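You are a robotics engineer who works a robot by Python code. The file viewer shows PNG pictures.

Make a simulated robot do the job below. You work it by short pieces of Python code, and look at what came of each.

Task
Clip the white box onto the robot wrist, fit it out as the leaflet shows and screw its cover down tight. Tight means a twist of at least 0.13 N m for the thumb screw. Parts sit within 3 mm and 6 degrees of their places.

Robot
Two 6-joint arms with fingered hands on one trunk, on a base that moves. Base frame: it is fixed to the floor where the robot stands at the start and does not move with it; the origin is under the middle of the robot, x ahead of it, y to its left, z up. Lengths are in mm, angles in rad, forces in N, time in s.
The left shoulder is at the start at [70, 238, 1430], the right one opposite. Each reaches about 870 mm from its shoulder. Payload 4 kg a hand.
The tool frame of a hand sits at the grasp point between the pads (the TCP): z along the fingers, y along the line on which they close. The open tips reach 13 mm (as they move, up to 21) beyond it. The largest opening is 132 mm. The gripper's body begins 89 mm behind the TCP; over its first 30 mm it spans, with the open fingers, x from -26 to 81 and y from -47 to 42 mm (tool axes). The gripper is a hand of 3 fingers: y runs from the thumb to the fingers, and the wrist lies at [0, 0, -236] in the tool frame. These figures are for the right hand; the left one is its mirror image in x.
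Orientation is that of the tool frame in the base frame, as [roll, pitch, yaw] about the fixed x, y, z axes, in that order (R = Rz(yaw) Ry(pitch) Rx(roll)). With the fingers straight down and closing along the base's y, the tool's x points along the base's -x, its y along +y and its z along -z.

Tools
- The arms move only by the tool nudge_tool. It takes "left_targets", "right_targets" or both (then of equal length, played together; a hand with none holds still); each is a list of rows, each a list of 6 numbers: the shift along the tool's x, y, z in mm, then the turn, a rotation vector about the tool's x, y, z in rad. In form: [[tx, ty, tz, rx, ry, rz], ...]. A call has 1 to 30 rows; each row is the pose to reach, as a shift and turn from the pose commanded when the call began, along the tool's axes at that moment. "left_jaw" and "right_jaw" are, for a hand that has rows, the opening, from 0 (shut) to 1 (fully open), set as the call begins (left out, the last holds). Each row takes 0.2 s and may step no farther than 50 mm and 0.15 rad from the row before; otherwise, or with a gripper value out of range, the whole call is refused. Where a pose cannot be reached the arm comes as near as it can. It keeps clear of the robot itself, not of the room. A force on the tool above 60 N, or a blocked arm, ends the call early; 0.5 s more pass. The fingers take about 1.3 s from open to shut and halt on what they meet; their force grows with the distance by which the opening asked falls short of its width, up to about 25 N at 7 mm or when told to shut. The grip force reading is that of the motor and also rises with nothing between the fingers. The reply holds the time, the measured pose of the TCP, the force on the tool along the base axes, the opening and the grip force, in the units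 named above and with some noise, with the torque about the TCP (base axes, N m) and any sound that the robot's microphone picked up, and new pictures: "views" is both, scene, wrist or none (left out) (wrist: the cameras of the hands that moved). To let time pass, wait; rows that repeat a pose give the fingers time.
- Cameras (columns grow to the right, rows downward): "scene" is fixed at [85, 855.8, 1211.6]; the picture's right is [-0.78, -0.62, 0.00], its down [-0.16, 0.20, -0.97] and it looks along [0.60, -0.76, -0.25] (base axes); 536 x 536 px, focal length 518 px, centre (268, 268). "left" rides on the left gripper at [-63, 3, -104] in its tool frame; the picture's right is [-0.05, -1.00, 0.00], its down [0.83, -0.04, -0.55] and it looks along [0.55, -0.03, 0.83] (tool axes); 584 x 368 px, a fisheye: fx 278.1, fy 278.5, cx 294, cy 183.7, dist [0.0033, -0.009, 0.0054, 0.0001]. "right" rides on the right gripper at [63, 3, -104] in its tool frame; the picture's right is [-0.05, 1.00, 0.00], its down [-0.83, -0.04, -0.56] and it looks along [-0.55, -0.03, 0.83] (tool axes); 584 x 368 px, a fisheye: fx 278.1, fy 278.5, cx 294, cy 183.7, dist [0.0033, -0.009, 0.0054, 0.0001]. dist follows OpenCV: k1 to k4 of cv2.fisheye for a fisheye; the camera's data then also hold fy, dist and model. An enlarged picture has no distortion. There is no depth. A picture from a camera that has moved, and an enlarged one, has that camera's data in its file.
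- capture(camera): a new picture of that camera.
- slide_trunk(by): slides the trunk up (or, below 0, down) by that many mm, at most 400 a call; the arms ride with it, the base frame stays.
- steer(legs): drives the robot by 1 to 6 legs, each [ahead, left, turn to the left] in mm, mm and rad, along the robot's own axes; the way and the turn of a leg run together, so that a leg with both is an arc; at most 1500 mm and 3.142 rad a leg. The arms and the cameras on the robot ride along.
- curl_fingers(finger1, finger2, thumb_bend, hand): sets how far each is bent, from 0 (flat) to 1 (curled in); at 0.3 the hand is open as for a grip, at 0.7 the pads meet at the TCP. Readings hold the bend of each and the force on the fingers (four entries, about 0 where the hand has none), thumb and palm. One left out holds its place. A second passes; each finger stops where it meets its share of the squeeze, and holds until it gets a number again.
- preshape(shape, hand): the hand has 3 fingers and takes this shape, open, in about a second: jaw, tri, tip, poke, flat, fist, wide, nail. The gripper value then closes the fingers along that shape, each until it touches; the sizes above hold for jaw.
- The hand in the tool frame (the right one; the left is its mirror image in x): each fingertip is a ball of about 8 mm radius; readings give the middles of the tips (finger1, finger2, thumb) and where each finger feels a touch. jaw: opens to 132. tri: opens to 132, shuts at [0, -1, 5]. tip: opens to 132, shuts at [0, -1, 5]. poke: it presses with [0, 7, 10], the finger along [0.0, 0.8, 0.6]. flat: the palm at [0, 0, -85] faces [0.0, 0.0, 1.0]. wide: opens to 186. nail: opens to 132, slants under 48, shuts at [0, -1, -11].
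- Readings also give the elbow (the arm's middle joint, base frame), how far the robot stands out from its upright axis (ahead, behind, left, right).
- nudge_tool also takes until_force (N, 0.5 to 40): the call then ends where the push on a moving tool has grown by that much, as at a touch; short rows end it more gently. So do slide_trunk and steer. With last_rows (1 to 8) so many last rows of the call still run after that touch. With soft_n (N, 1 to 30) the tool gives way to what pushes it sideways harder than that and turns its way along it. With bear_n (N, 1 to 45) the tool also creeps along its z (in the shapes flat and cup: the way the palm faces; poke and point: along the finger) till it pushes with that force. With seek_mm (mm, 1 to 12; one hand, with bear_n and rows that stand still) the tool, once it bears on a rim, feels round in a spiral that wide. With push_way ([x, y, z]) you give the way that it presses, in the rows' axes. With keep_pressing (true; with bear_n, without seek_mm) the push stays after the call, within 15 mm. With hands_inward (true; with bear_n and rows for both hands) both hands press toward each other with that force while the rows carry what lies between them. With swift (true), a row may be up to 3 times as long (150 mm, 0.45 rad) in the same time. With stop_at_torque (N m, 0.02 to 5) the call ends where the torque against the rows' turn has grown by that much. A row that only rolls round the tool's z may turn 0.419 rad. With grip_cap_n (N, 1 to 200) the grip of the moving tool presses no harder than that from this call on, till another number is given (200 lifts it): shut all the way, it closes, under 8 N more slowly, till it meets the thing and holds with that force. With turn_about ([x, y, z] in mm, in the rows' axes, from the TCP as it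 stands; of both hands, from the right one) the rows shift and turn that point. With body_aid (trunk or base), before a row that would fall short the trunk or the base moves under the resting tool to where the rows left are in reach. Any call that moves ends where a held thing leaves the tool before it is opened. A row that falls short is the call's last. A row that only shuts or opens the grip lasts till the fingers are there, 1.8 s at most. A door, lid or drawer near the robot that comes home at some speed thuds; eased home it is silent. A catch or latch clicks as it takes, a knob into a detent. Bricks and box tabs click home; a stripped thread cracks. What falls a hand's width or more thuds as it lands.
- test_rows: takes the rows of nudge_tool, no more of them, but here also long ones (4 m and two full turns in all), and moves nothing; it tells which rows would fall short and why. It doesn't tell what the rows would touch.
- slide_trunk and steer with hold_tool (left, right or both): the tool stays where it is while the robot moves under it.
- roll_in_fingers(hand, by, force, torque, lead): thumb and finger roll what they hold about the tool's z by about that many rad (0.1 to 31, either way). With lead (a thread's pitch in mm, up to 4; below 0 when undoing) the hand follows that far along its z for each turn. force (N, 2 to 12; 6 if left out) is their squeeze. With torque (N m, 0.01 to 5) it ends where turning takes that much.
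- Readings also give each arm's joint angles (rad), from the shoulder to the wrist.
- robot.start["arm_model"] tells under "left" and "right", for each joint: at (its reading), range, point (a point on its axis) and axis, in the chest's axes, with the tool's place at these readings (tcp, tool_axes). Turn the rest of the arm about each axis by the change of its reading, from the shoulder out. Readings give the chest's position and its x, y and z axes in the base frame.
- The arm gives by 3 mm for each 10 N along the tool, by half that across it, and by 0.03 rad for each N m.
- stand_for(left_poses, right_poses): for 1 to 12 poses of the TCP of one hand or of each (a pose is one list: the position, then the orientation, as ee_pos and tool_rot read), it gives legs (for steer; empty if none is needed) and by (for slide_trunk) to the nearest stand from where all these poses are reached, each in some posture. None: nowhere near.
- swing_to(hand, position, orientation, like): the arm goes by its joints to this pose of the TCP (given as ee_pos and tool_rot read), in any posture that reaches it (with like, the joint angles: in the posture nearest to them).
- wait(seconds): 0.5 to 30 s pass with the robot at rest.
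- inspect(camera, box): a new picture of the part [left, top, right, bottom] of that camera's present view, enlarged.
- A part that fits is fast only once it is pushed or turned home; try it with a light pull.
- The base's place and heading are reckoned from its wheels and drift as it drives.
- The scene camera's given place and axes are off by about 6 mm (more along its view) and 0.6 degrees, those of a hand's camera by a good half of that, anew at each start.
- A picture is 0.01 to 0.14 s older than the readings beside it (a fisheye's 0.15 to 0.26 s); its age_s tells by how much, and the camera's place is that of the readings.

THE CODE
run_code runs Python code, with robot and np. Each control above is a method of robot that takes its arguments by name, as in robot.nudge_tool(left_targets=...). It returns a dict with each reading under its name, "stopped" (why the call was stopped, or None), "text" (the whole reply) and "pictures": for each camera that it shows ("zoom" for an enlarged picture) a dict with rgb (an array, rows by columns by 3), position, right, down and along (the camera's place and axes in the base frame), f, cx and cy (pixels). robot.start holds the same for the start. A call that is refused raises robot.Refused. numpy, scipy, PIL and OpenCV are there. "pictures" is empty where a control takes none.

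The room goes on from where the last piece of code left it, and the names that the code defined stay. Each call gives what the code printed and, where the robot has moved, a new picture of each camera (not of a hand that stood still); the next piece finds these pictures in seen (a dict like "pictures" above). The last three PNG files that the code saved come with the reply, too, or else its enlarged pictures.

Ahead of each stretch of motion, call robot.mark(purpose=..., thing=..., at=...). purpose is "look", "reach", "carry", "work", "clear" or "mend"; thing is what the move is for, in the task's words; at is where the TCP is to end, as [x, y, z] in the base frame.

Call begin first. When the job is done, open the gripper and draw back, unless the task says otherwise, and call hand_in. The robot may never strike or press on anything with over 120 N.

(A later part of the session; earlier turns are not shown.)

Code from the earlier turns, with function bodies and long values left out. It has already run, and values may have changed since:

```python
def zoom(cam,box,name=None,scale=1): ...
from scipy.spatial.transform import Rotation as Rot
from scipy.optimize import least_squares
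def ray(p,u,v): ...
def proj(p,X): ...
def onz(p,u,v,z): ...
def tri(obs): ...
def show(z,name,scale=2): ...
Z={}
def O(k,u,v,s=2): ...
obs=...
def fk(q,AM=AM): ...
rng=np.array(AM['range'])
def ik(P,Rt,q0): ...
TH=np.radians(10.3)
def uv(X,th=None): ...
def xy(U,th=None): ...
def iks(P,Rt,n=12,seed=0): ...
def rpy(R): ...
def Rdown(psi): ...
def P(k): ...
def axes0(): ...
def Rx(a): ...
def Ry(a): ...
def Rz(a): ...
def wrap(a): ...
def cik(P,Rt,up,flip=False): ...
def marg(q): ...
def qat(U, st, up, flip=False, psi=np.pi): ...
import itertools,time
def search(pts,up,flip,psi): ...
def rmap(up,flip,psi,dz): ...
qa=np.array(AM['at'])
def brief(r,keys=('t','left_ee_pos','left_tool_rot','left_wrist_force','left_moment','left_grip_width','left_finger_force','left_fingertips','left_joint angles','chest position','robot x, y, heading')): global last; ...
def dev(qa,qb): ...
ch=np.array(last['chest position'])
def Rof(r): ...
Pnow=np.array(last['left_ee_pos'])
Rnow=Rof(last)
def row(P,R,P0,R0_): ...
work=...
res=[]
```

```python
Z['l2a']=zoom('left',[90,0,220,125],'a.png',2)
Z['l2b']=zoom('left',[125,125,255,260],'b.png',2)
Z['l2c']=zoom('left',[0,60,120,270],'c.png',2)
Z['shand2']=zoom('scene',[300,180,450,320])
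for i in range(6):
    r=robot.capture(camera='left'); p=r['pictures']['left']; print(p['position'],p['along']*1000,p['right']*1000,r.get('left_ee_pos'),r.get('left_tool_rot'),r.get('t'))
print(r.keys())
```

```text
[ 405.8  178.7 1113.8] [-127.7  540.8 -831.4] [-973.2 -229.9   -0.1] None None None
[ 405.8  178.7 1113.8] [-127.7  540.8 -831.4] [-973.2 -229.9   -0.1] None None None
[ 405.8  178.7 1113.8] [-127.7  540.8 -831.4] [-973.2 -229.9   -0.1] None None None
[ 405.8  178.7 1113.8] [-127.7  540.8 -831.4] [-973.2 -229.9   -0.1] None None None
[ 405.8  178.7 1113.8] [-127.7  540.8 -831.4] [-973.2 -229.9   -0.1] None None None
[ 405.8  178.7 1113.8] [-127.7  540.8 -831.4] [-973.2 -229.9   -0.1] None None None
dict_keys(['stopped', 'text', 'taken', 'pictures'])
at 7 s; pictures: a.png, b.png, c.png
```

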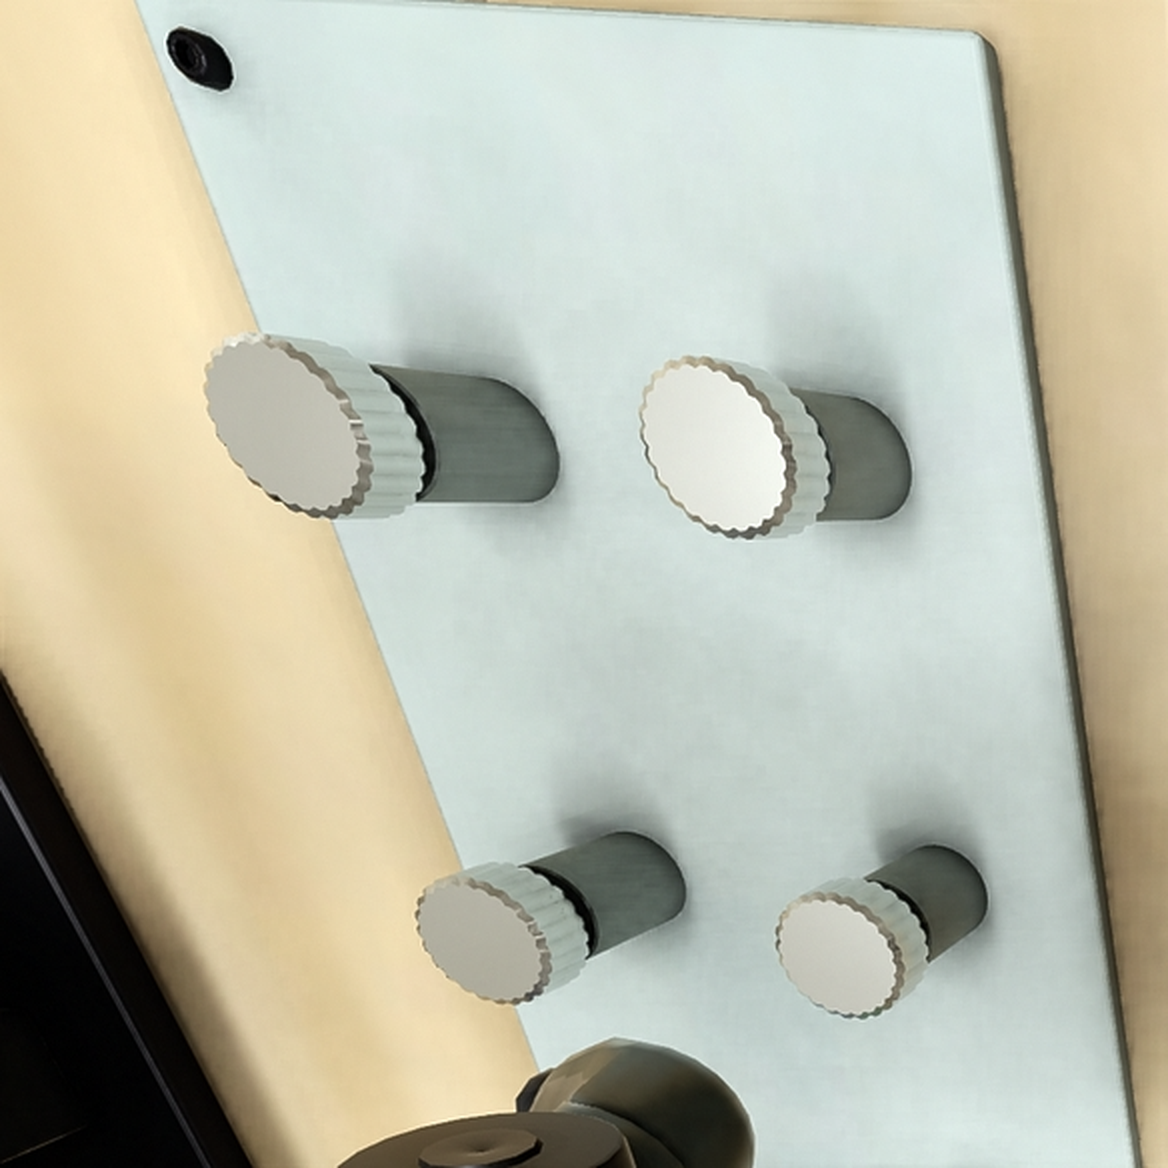

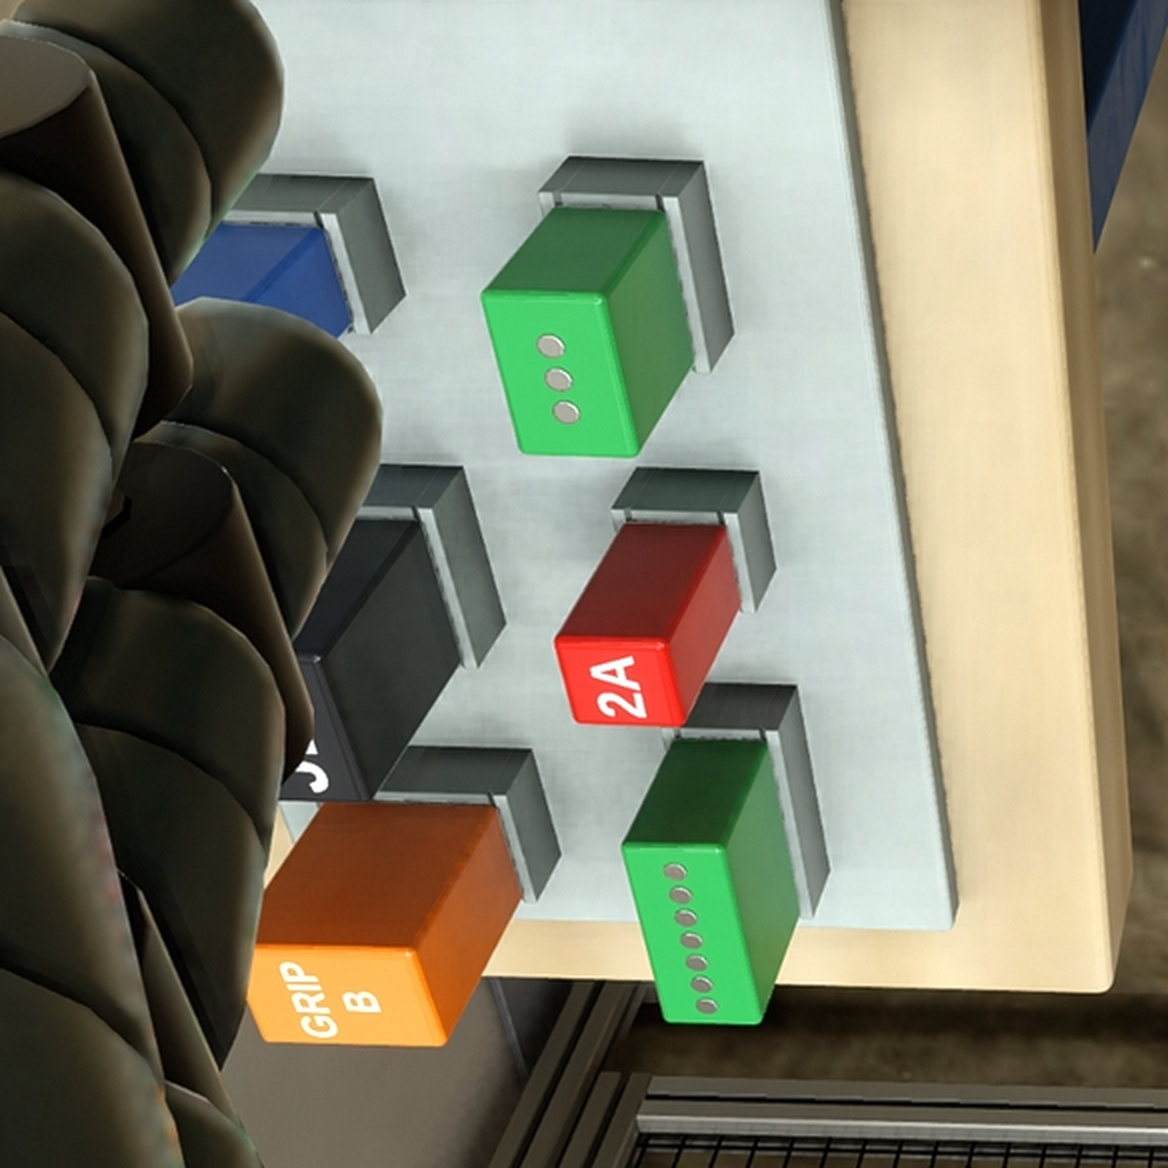

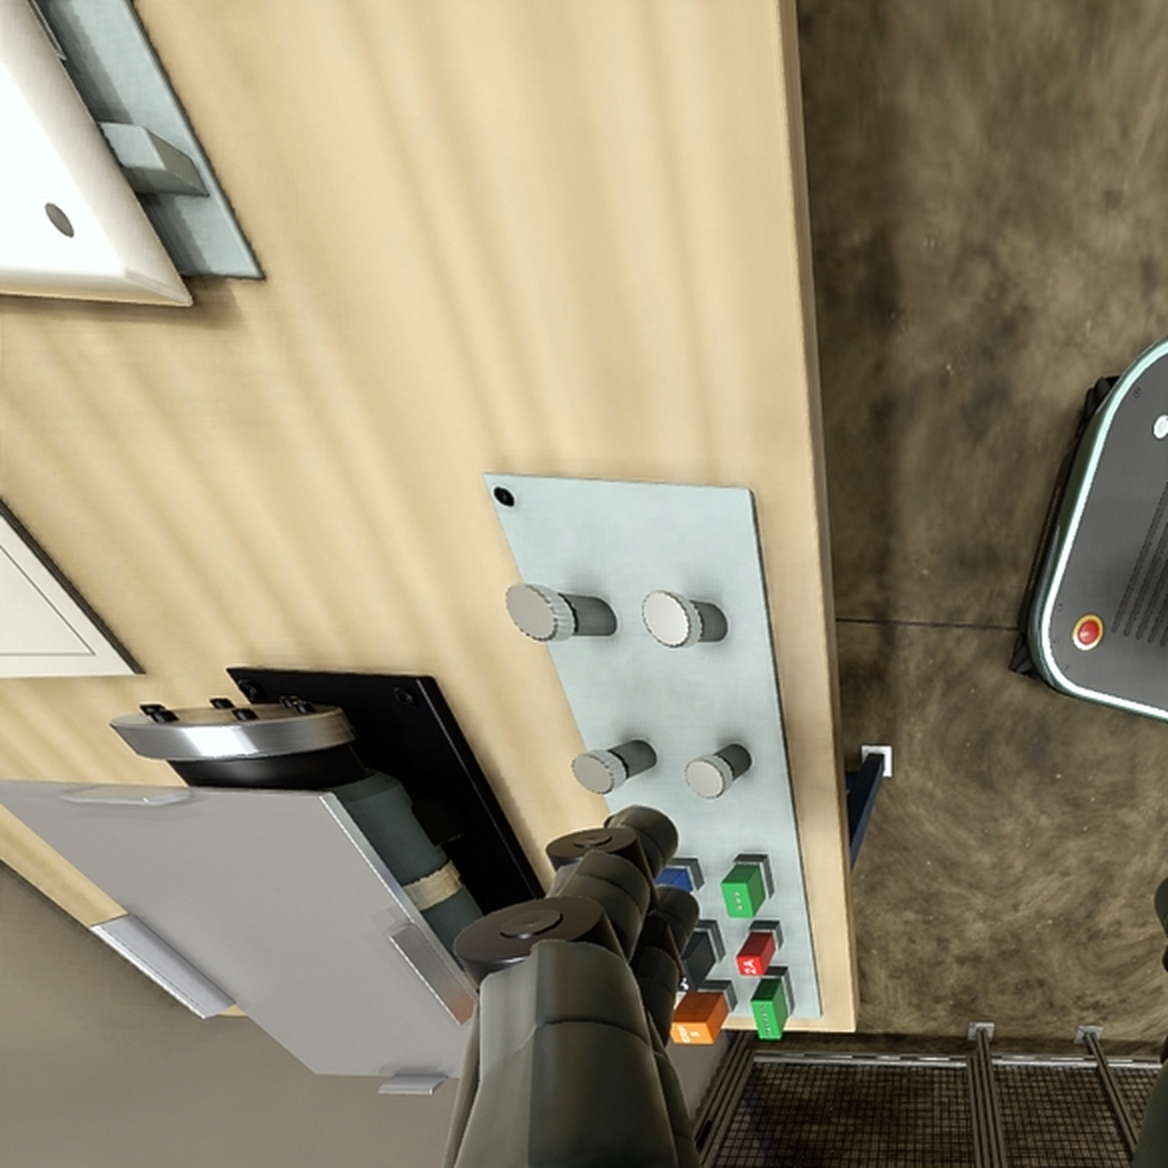

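```python
show(Z['l1'],'a.png',2); show(Z['shand2'],'b.png',2); show(Z['l1w'],'c.png',2)
```

```text
at 7 s; pictures: a.png, b.png, c.png
```

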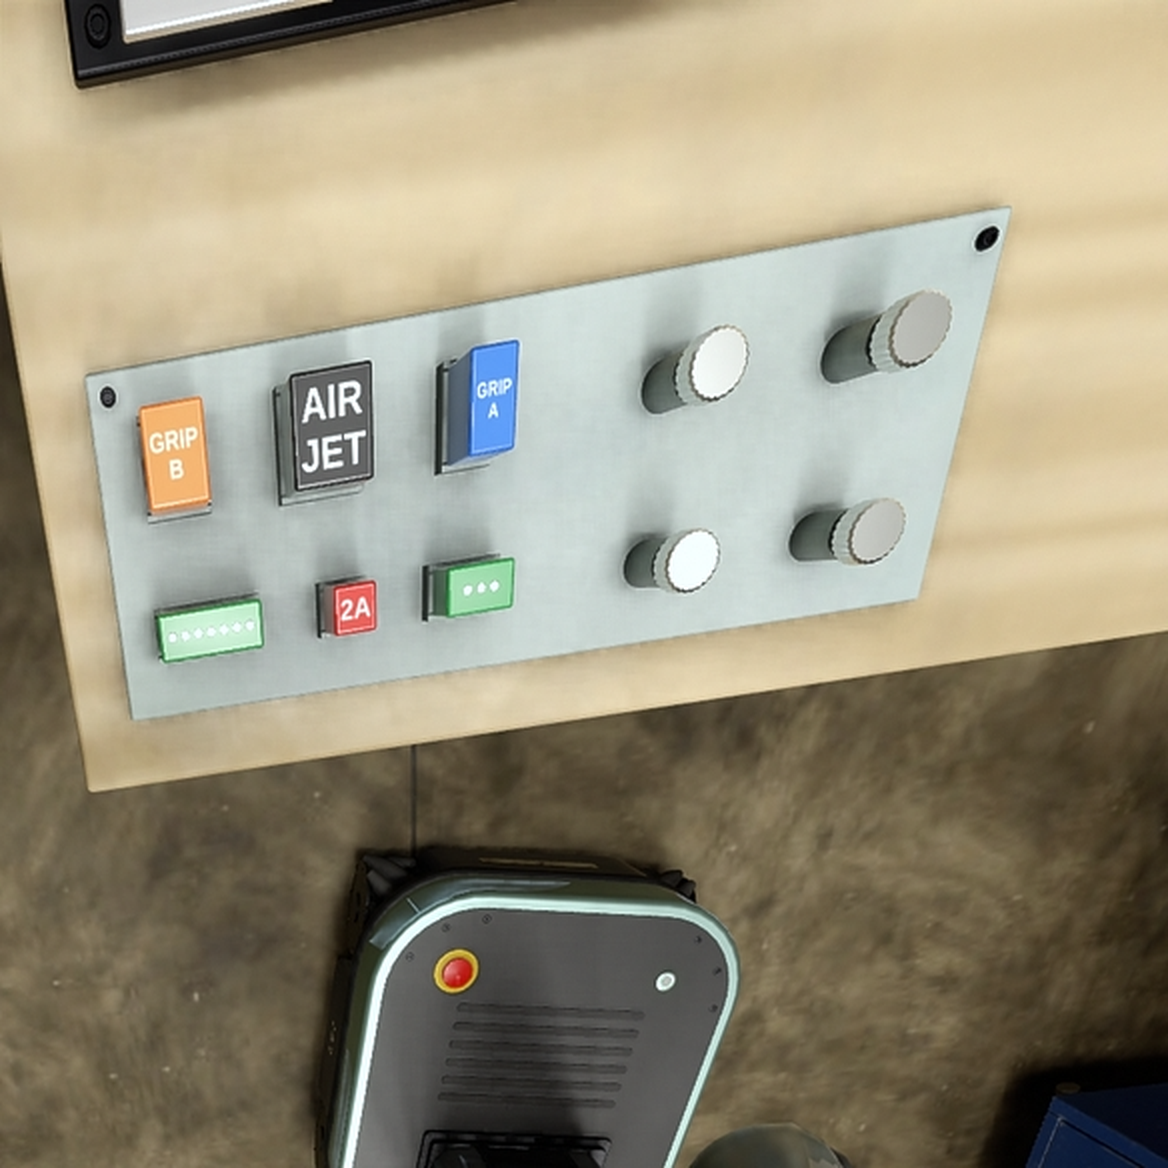

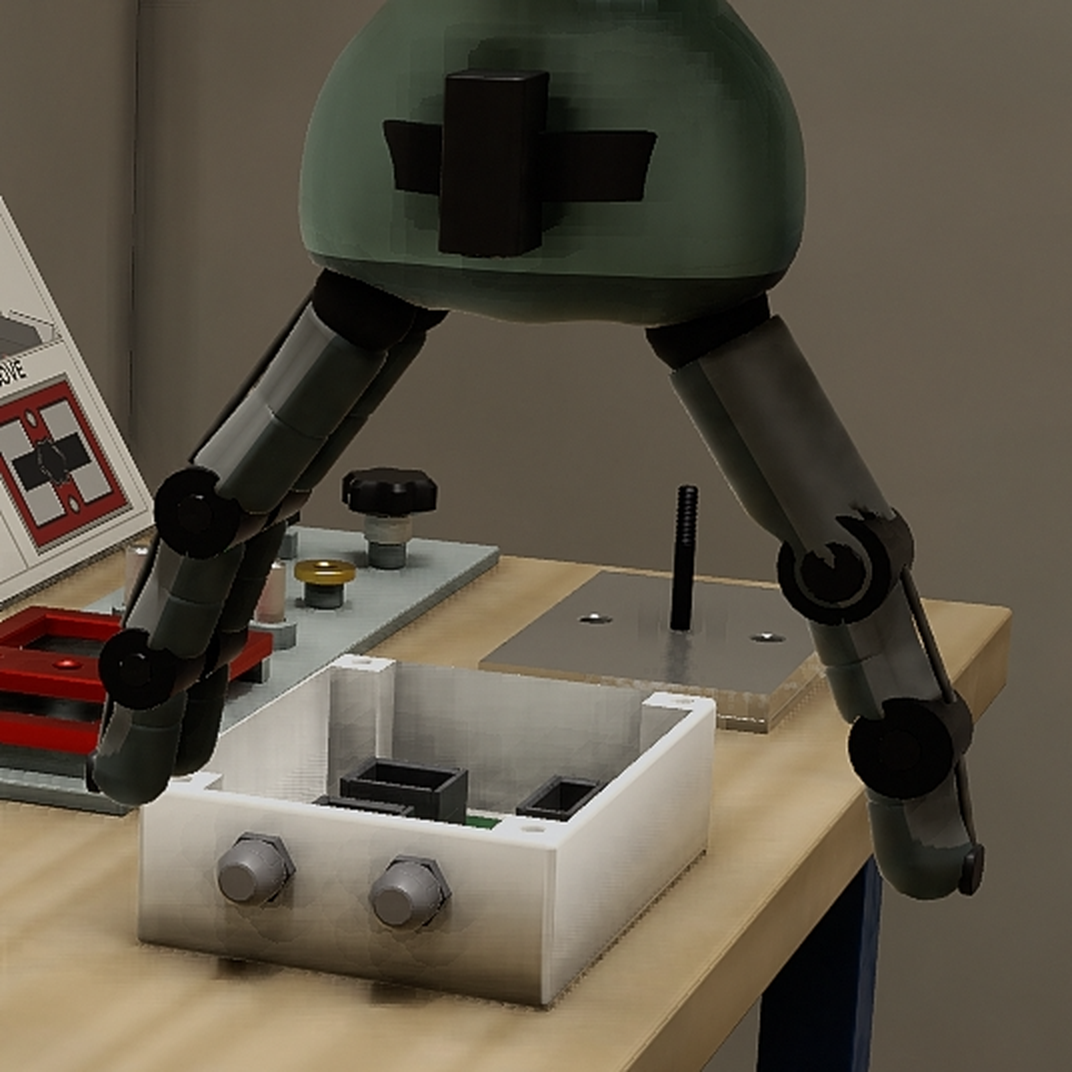

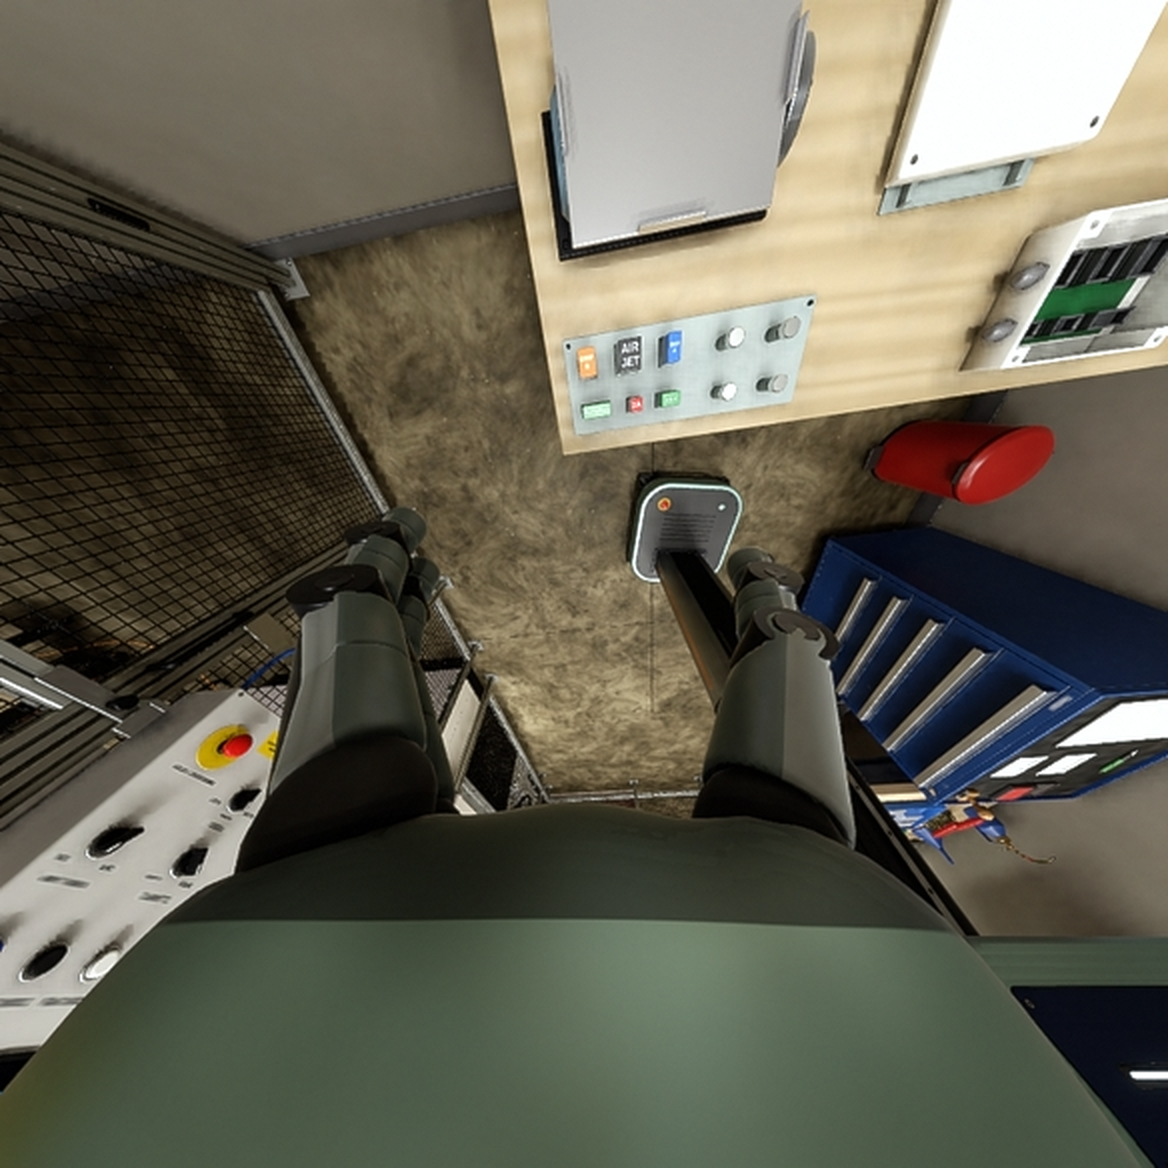

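```python
V={}  # view -> (camera, pose group, stand)
for k in ('sbox','swr','stray1','stray2','scov','shand','shand1','shand2'): V[k]=('scene','S',0)
for k in ('rbox','rtray','rlegs'): V[k]=('right','R0',0)
V['r1box']=('right','R1',0)
V['ltray']=('left','L0',0); V['l1']=V['l1w']=('left','L1',0)
for k in ('l2a','l2b','l2c'): V[k]=('left','L2',0)
OB=[]
inv={id(Z[k]):k for k in Z}
for n,o in obs.items():
    for p,u,v in o: OB.append([{'bx_mm':'h_mm','bx_pm':'h_pm'}.get(n,n),inv[id(p)],u,v,1.0])
def add(view,s=2,w=1.0,**pts):
    for n,(u,v) in pts.items(): OB.append([n,view,u/s,v/s,w])
add('l2a',sB=(285,426),sD=(716,446),sA=(481,939),sC=(839,955),bolt_pm=(188,51))
add('l2b',g3c=(558,379),g7a=(674,871),g7c=(691,940),g7b=(707,1006),g3_pm=(481,291),g3_mm=(603,292),g3_mp=(637,456),g3_pp=(520,454),rd_pm=(554,638),rd_mm=(666,640),rd_mp=(682,725),rd_pp=(574,723),g7_pm=(622,843),g7_mm=(724,845),g7_mp=(761,1024),g7_pp=(664,1022),or_mm=(414,949),or_mp=(444,1046),or_pp=(264,1042),tr_mp=(950,929))
add('l2c',tr_pm=(483,473),tr_mm=(750,490),cv_mp=(60,219),pl_mm=(323,794),pl_pp=(316,1073),cb_mp=(262,278))
add('l1',sA=(719,362),sB=(921,326),sC=(693,560),sD=(876,529),g3c=(481,588),g7a=(250,626),g7c=(211,632),g7b=(173,638),tr_pp=(85,376),tr_pm=(1011,207),tr_mm=(917,598),tr_mp=(133,719),bolt_pm=(989,237),bolt_pp=(108,396),pl_mp=(125,37))
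add('ltray',g3c=(523,590),bolt_pm=(1109,187),bolt_pp=(99,372))
add('l1w',w=1,cv_mp=(916,160),cv_mm=(1095,122),h_pp=(1094,224),h_mp=(1017,357),h_mm=(1156,339),pl_mm=(771,205),cb_mp=(879,213))
add('stray1',g3c=(897,257),g7a=(645,477),g7c=(597,520),g7b=(545,565),bolt_pp=(98,677))
add('sbox',h_pp=(198,526),h_mp=(678,594))
add('scov',cv_pp=(166,533),cv_mp=(587,607),cv_mm=(912,411),cv_pm=(523,353),cb_mp=(697,766))
add('swr',pl_pp=(66,399),pl_mp=(508,508))
add('r1box',s=1,h_mm=(100,233),h_pm=(119,430))
def Mof(p): return np.array([p['right'],p['down'],p['along']]).T
def orth(M): U,_,Vt=np.linalg.svd(M); return U@Vt
def corr(p,hc,g,st):
    # hc: mount correction in camera axes; g: pose noise; st: stand drift (x,y,yaw)
    M=orth(Mof(p)); pos=np.array(p['position'],float)+M@hc[:3]; M=M@Rot.from_rotvec(hc[3:]).as_matrix()
    if g is not None:
        Rg=Rot.from_rotvec(g[3:]).as_matrix(); pos=pos+g[:3]; M=Rg@M
    if st is not None:
        Rs=Rz(st[2]); c=np.array([650,100,0.]); pos=Rs@(pos-c)+c+[st[0],st[1],0]; M=Rs@M
    q=dict(p); q.update(position=pos,right=M[:,0],down=M[:,1],along=M[:,2]); return q
SAMEZ=[['tr_pp','tr_pm','tr_mm','tr_mp'],['sA','sB','sC','sD'],['h_pp','h_pm','h_mm','h_mp'],['cv_pp','cv_pm','cv_mm','cv_mp'],['pl_pp','pl_pm','pl_mm','pl_mp'],['g3c','g7a','g7b','g7c'],['bolt_pm','bolt_pp']]
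EXTRA=[]; REF=0; SOL={}
def BA(verbose=True,sp=0.6,sr=0.0015):
    pts=sorted({o[0] for o in OB}); groups=sorted({V[o[1]][1] for o in OB if V[o[1]][0]!='scene'}); stands=sorted({V[o[1]][2] for o in OB}-{REF}); cams=['scene','left','right']
    X0={}
    for n in pts:
        oo=[o for o in OB if o[0]==n]
        if ('P',n) in SOL: X0[n]=SOL['P',n]
        elif len({V[o[1]][1] for o in oo})>1: X0[n]=tri([(Z[o[1]],o[2],o[3]) for o in oo])[0]
        else: X0[n]=onz(Z[oo[0][1]],oo[0][2],oo[0][3],880)
    keys=[('C',c) for c in cams]+[('G',g) for g in groups]+[('T',s) for s in stands]+[('P',n) for n in pts]
    sz={'C':6,'G':6,'T':3,'P':3}; off={};i=0
    for k in keys: off[k]=slice(i,i+sz[k[0]]); i+=sz[k[0]]
    x0=np.zeros(i); sc=np.ones(i)
    for k in keys:
        if k[0]=='P': x0[off[k]]=X0[k[1]]
        elif k in SOL: x0[off[k]]=SOL[k]
        if k[0] in 'CG': sc[off[k]]=[1,1,1,.003,.003,.003]
        if k[0]=='T': sc[off[k]]=[1,1,.003]
    byv={}
    for o in OB: byv.setdefault(o[1],[]).append(o)
    def f(x,det=False):
        out=[];D=[]
        for vw,oo in byv.items():
            c,g,s=V[vw]
            q=corr(Z[vw],x[off['C',c]],None if c=='scene' else x[off['G',g]],None if s==REF else x[off['T',s]])
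            e=(proj(q,np.array([x[off['P',o[0]]] for o in oo]))-np.array([o[2:4] for o in oo]))*np.array([o[4] for o in oo])[:,None]/0.7
            out.append(e.ravel()); D+=[(o[0],vw,ee) for o,ee in zip(oo,e)]
        if det: return D
        out.append(x[off['C','scene']]/[5,5,8,.008,.008,.008])
        for c in ('left','right'): out.append(x[off['C',c]]/[3,3,4,.005,.005,.005])
        for g in groups: out.append(x[off['G',g]]/[sp,sp,sp,sr,sr,sr])
        for s in stands: out.append(x[off['T',s]]/[15,15,.02])
        for S in SAMEZ:
            z=np.array([x[off['P',n]][2] for n in S if ('P',n) in off])
            if len(z)>1: out.append((z-z.mean())/0.15)
        for e in EXTRA: out.append(np.atleast_1d(e(lambda *k:x[off[k]])))
        for n in pts: out.append((x[off['P',n]]-X0[n])/300)
        return np.concatenate(out)
    s=least_squares(f,x0,x_scale=sc,loss='soft_l1',f_scale=2.5,max_nfev=40)
    for k in keys: SOL[k]=s.x[off[k]].copy()
    cov_=np.linalg.inv(s.jac.T@s.jac); sd=np.sqrt(np.diag(cov_))
    if verbose:
        print('cost',round(s.cost,1),'n',len(s.fun),'params',len(x0))
        for k in keys:
            if k[0] in 'CGT':
                m=np.where(sc[off[k]]<1,1000,1); print(k,SOL[k]*m,'sd',sd[off[k]]*m)
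        print('bad',[(a,b,e.round(1)) for a,b,e in f(s.x,True) if np.abs(e).max()>3])
def cam(vw):
    c,g,s=V[vw]; return corr(Z[vw],SOL['C',c],SOL.get(('G',g)),SOL.get(('T',s)) if s!=REF else None)
t0=time.time(); BA(); print(time.time()-t0)
for k in SOL:
    if k[0]=='P': print(k[1],SOL[k],uv(SOL[k]))
```

```text
cost 91.3 n 534 params 204
('C', 'scene') [1.32 1.84 0.39 0.53 0.11 4.79] sd [1.82 2.64 1.95 1.22 2.76 1.41]
('C', 'left') [-0.43  3.31  1.36 -3.57  1.29  1.74] sd [1.   1.61 2.16 1.89 1.96 2.52]
('C', 'right') [-0.91  1.01  2.17 -6.26 -2.15  2.42] sd [2.48 2.17 2.65 2.55 2.79 2.57]
('G', 'L0') [ 0.04 -0.55 -0.29 -0.53  0.36  1.16] sd [0.52 0.55 0.49 1.22 1.25 1.06]
('G', 'L1') [-0.1   0.53  0.21  1.15  0.24 -0.54] sd [0.52 0.55 0.51 1.23 1.21 1.06]
('G', 'L2') [ 0.02  0.06  0.12 -0.43  0.72 -0.65] sd [0.59 0.59 0.56 1.34 1.36 1.11]
('G', 'R0') [ 0.56 -0.46 -0.   -1.25 -1.61 -1.28] sd [0.6  0.58 0.58 1.4  1.38 1.46]
('G', 'R1') [-0.49  0.42 -0.01  1.17  1.01  0.95] sd [0.6  0.58 0.58 1.41 1.34 1.46]
bad [('or_mm', 'ltray', array([ 0.7, -3.3])), ('tr_pm', 'stray2', array([ 2.3, -5.3]))]
9.005136013031006
bk_mm [517.54 387.75 893.34] [578.53 288.96 893.34]
bk_mp [512.25 414.85 893.22] [578.17 316.58 893.22]
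bk_pm [548.75 393.48 892.68] [610.26 289.02 892.68]
bk_pp [543.99 419.7  892.5 ] [610.27 315.67 892.5 ]
bl_mm [528.32 339.39 893.01] [580.49 239.45 893.01]
bl_mp [525.16 354.65 892.79] [580.11 255.04 892.79]
bl_pm [556.43 344.72 892.67] [609.1  239.67 892.67]
bl_pp [554.11 359.07 892.23] [609.39 254.21 892.23]
bolt_pm [598.86 174.67 850.78] [620.44  64.77 850.78]
bolt_pp [540.1  484.05 850.84] [617.95 379.68 850.84]
cb_mp [674.34 129.92 841.7 ] [686.7    7.25 841.7 ]
cv_mm [726.91 -19.61 875.1 ] [ 711.69 -149.27  875.1 ]
cv_mp [697.3  138.28 875.1 ] [710.79  11.37 875.1 ]
cv_pm [835.66   0.54 875.1 ] [ 822.29 -148.88  875.1 ]
cv_pp [805.01 158.44 875.1 ] [820.37  11.95 875.1 ]
g3_mm [482.74 325.75 884.65] [533.21 234.19 884.65]
g3_mp [478.17 350.07 884.67] [533.06 258.93 884.67]
g3_pm [497.71 328.98 884.59] [548.51 234.68 884.59]
g3_pp [493.3  353.14 884.7 ] [548.49 259.25 884.7 ]
g3c [487.95 339.55 885.26] [540.8  246.84 885.26]
g7_mm [464.8  420.05 884.61] [532.42 330.17 884.61]
g7_mp [457.22 459.11 884.68] [531.94 369.96 884.68]
g7_pm [479.95 423.12 884.39] [547.87 330.48 884.39]
g7_pp [472.54 462.   884.69] [547.53 370.07 884.69]
g7a [471.54 426.33 885.26] [540.17 335.15 885.26]
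g7b [465.81 456.03 885.26] [539.84 365.4  885.26]
g7c [468.62 441.1  885.26] [539.94 350.2  885.26]
h_mm [ 579.85 -247.71  891.14] [ 526.22 -347.39  891.14]
h_mp [552.93 -89.95 891.07] [ 527.93 -187.37  891.07]
h_pm [ 688.65 -228.82  891.12] [ 636.64 -348.26  891.12]
h_pp [661.   -70.18 891.13] [ 637.8  -187.24  891.13]
or_mm [508.21 444.72 892.79] [579.53 346.68 892.79]
or_mp [504.3  466.14 892.76] [579.52 368.46 892.76]
or_pm [536.41 450.   892.59] [608.22 346.83 892.59]
or_pp [532.6  471.46 892.5 ] [608.31 368.64 892.5 ]
pl_mm [639.85 292.98 932.2 ] [681.92 173.85 932.2 ]
pl_mp [604.72 476.98 932.35] [680.26 361.16 932.35]
pl_pm [773.91 317.8  932.38] [818.27 174.3  932.38]
pl_pp [738.89 502.15 932.34] [816.77 361.94 932.34]
rd_mm [472.73 377.55 888.85] [532.62 286.94 888.85]
rd_mp [470.02 392.74 888.73] [532.67 302.37 888.73]
rd_pm [487.93 380.72 888.68] [548.14 287.34 888.68]
rd_pp [485.18 395.84 888.59] [548.14 302.71 888.59]
sA [554.37 275.16 892.86] [594.63 171.6  892.86]
sB [566.46 211.27 892.96] [595.11 106.58 892.96]
sC [500.09 265.04 892.98] [539.42 171.35 892.98]
sD [512.33 200.95 892.88] [540.01 106.11 892.88]
tr_mm [494.09 147.32 845.99] [512.47  56.6  845.99]
tr_mp [432.7  471.53 845.87] [510.04 386.56 845.87]
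tr_pm [608.02 169.57 845.83] [628.54  58.12 845.83]
tr_pp [546.23 492.67 845.89] [625.51 387.06 845.89]
wb_mm [672.75 271.37 851.7 ] [710.43 146.71 851.7 ]
at 7 s; pictures: none, as the robot has not moved
```

```python
robot.mark(purpose='reach',thing='white box',at=[620,-159,886])
r=robot.steer(legs=[[228,-399,0]]); brief(r)
```

```text
stopped: None
t: 10.6
left_ee_pos: [616.5, -159.8, 1012.8]
left_tool_rot: [-3.141, -0.001, 1.743]
left_wrist_force: [0.4, -0.7, 0.4]
left_moment: [0.0, 0.0, 0.03]
left_grip_width: 132.1
left_finger_force: 0.0
left_finger forces: [0.1, 0.0, 0.0, 0.0, 0.1, 0.0]
left_fingertips: [[-12.4, 73.7, 5.6], [12.0, 73.1, 5.4], [0.3, -75.0, 3.0]]
left_joint angles: [-0.052, 0.017, 0.0, 2.0, 0.017, -1.946, 0.185]
robot x, y, heading: [223.2, -397.5, -0.008]
chest position: [227.6, -399.2, 1483.3]
at 11 s; pictures: scene, right, left
```

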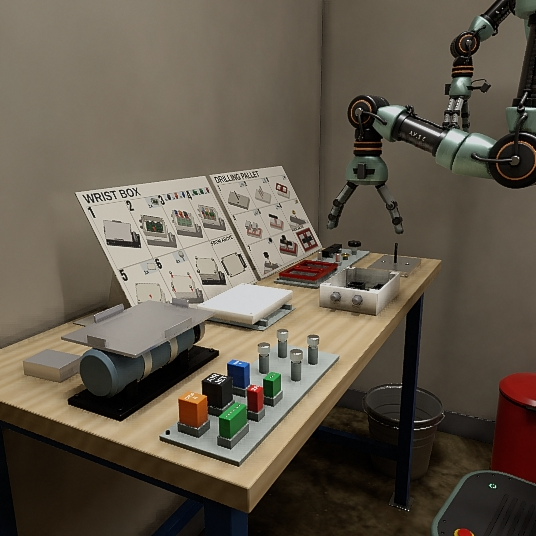

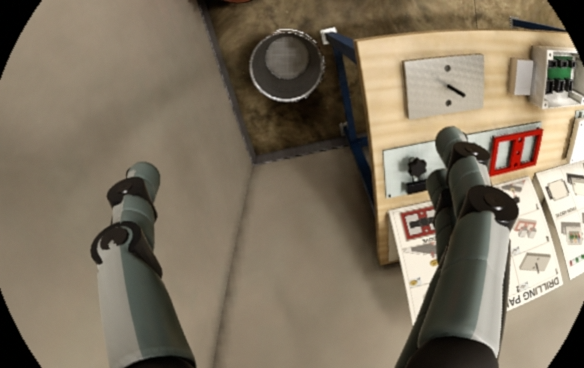

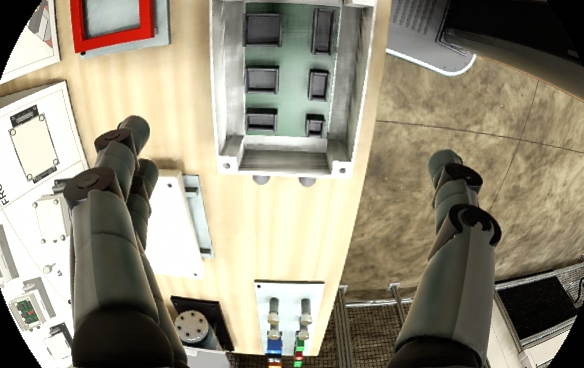

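```python
Z['l3a']=zoom('left',[200,0,385,185],'a.png',2)
Z['l3b']=zoom('left',[235,0,345,140],'b.png',2)
Z['l3c']=zoom('left',[150,165,350,368],'c.png',2)
Z['l3d']=zoom('left',[195,0,395,60])
Z['shand3']=zoom('scene',[315,150,425,260])
```

```text
at 11 s; pictures: a.png, b.png, c.png
```

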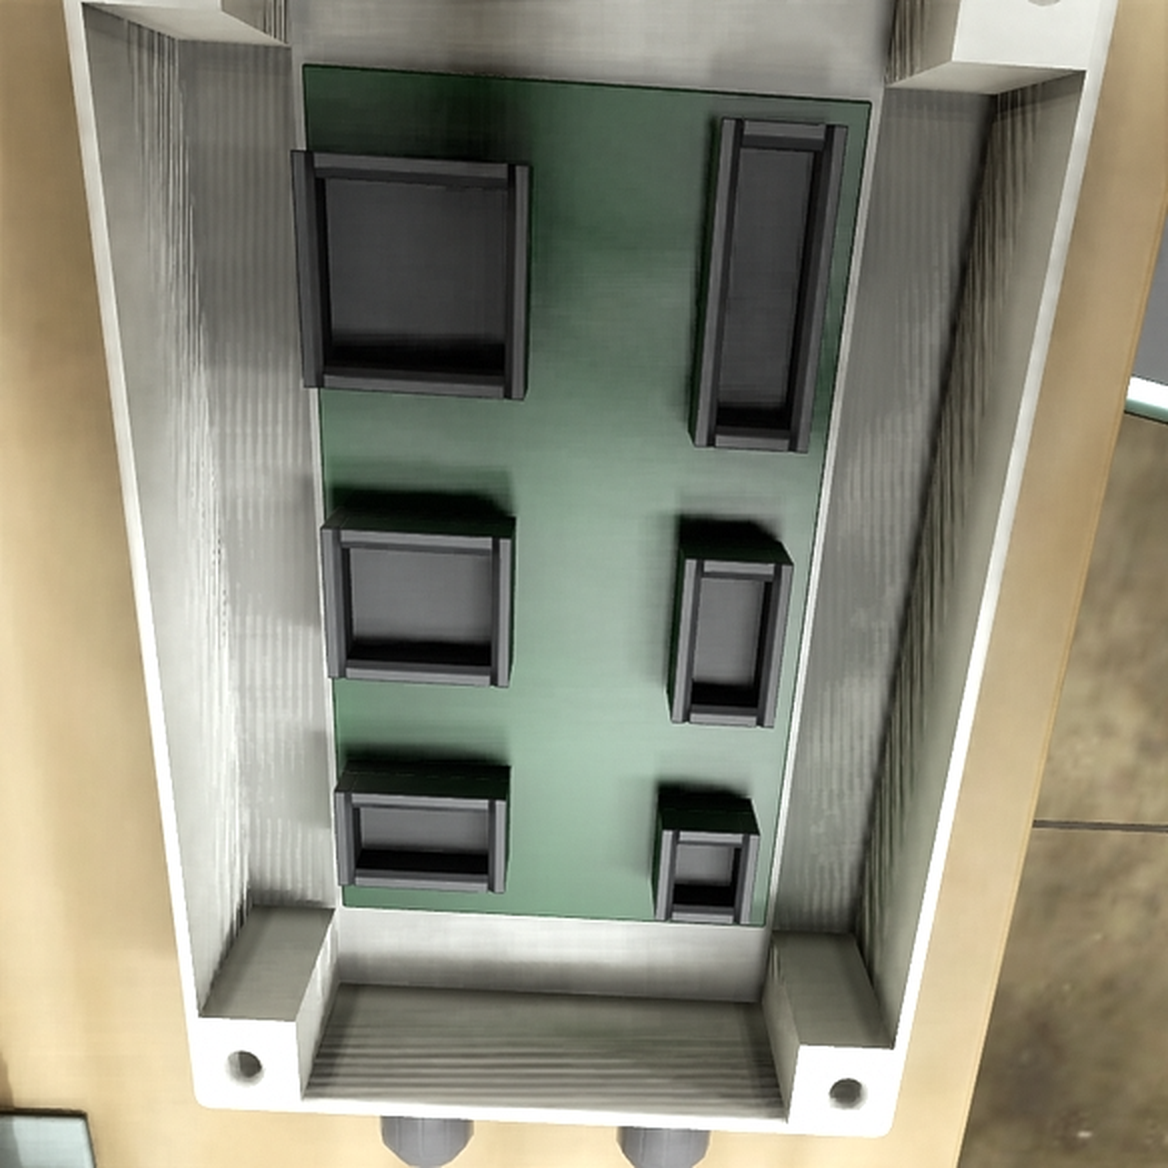

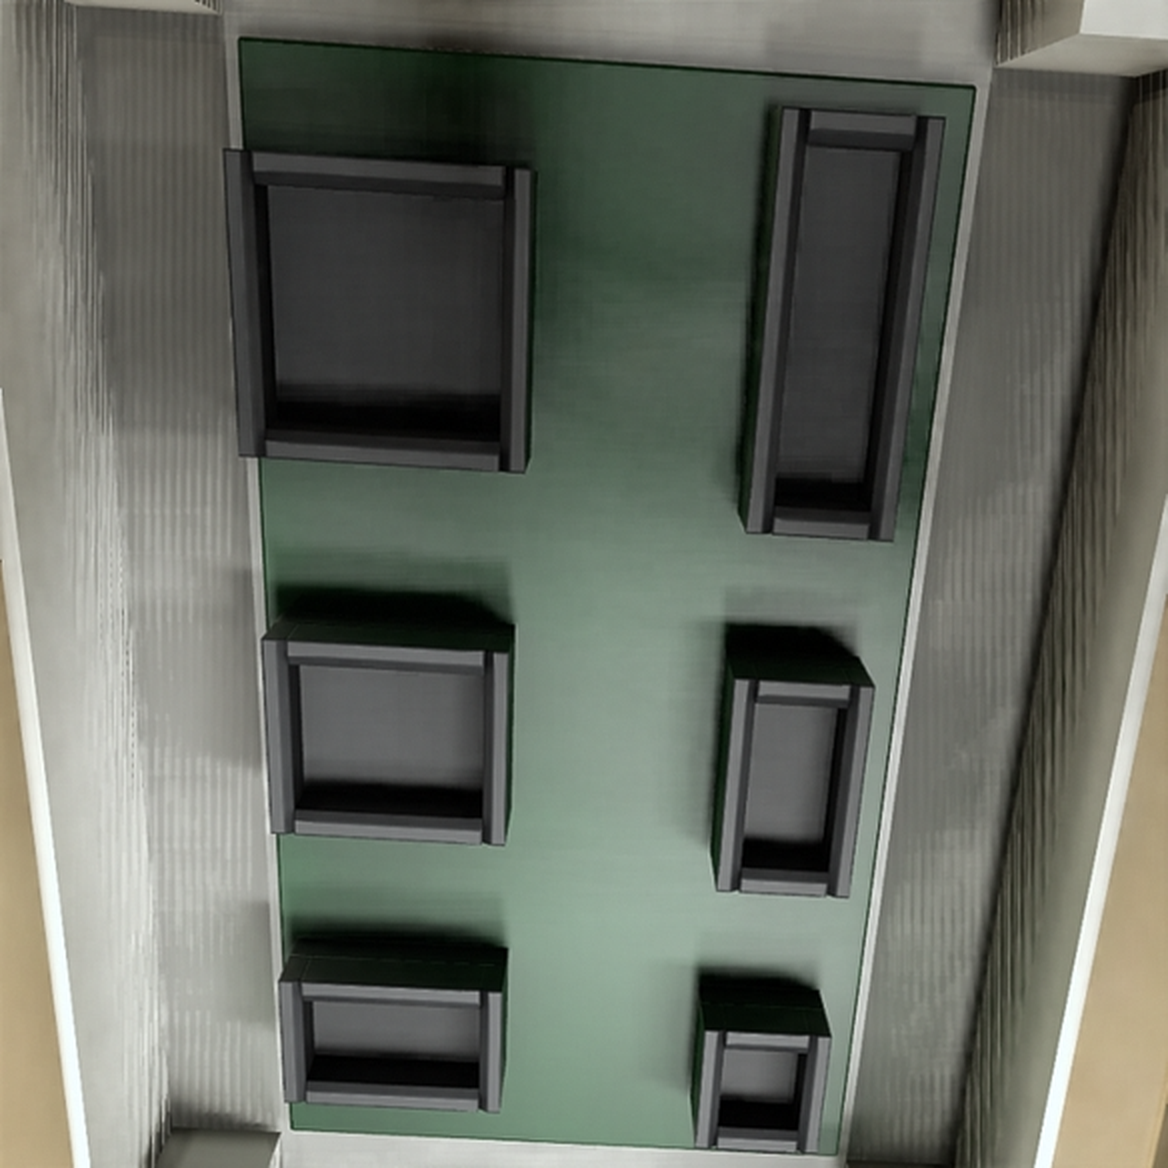

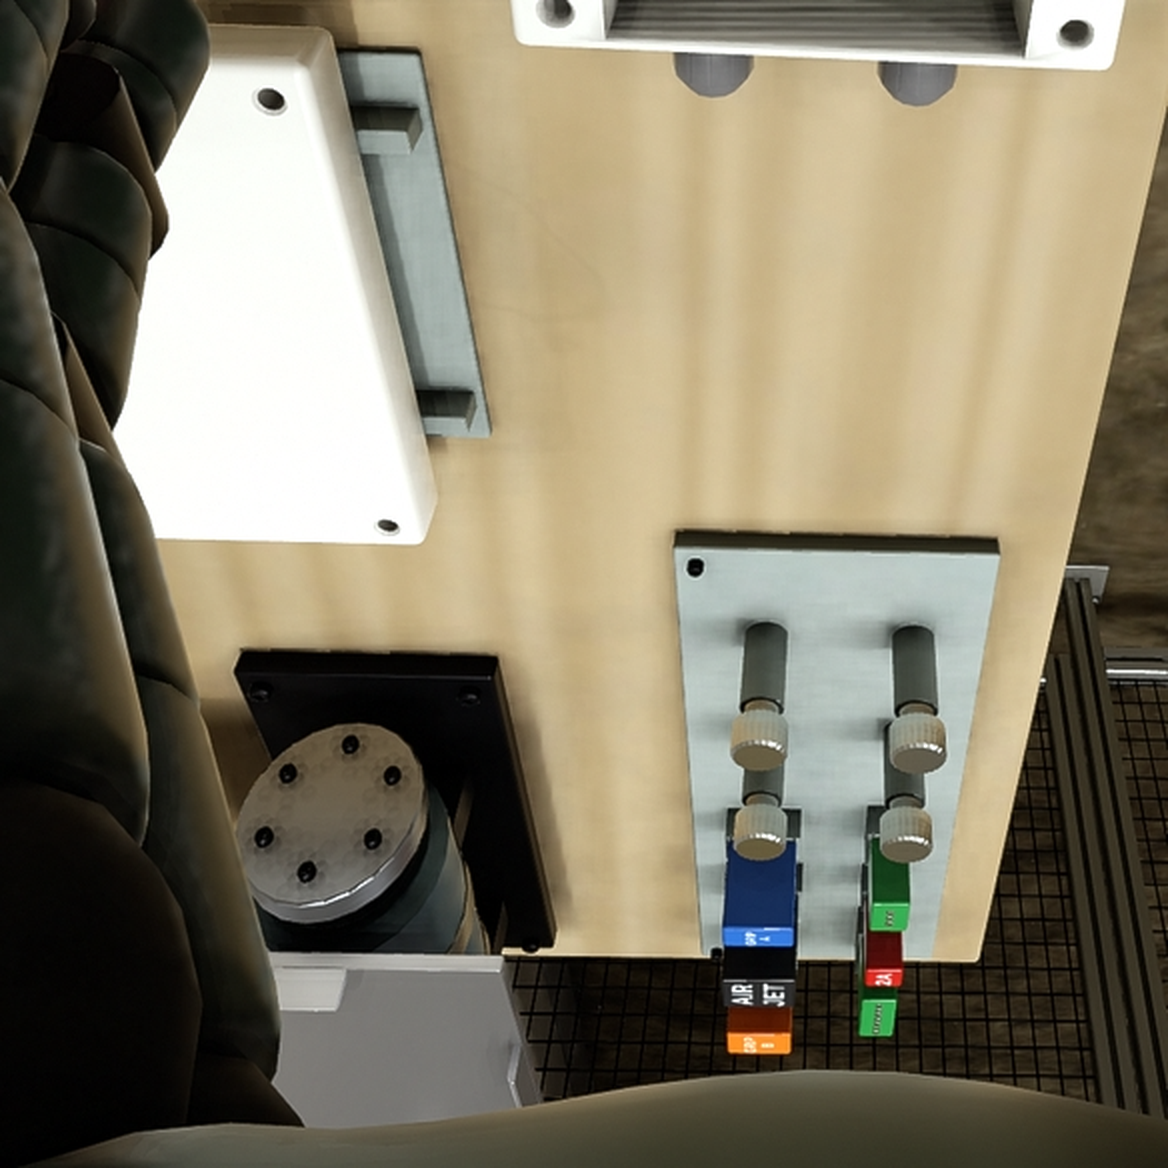

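```python
show(Z['l3d'],'a.png',2); show(Z['r1box'],'b.png',2); show(Z['shand3'],'c.png',1.5)
```

```text
at 11 s; pictures: a.png, b.png, c.png
```

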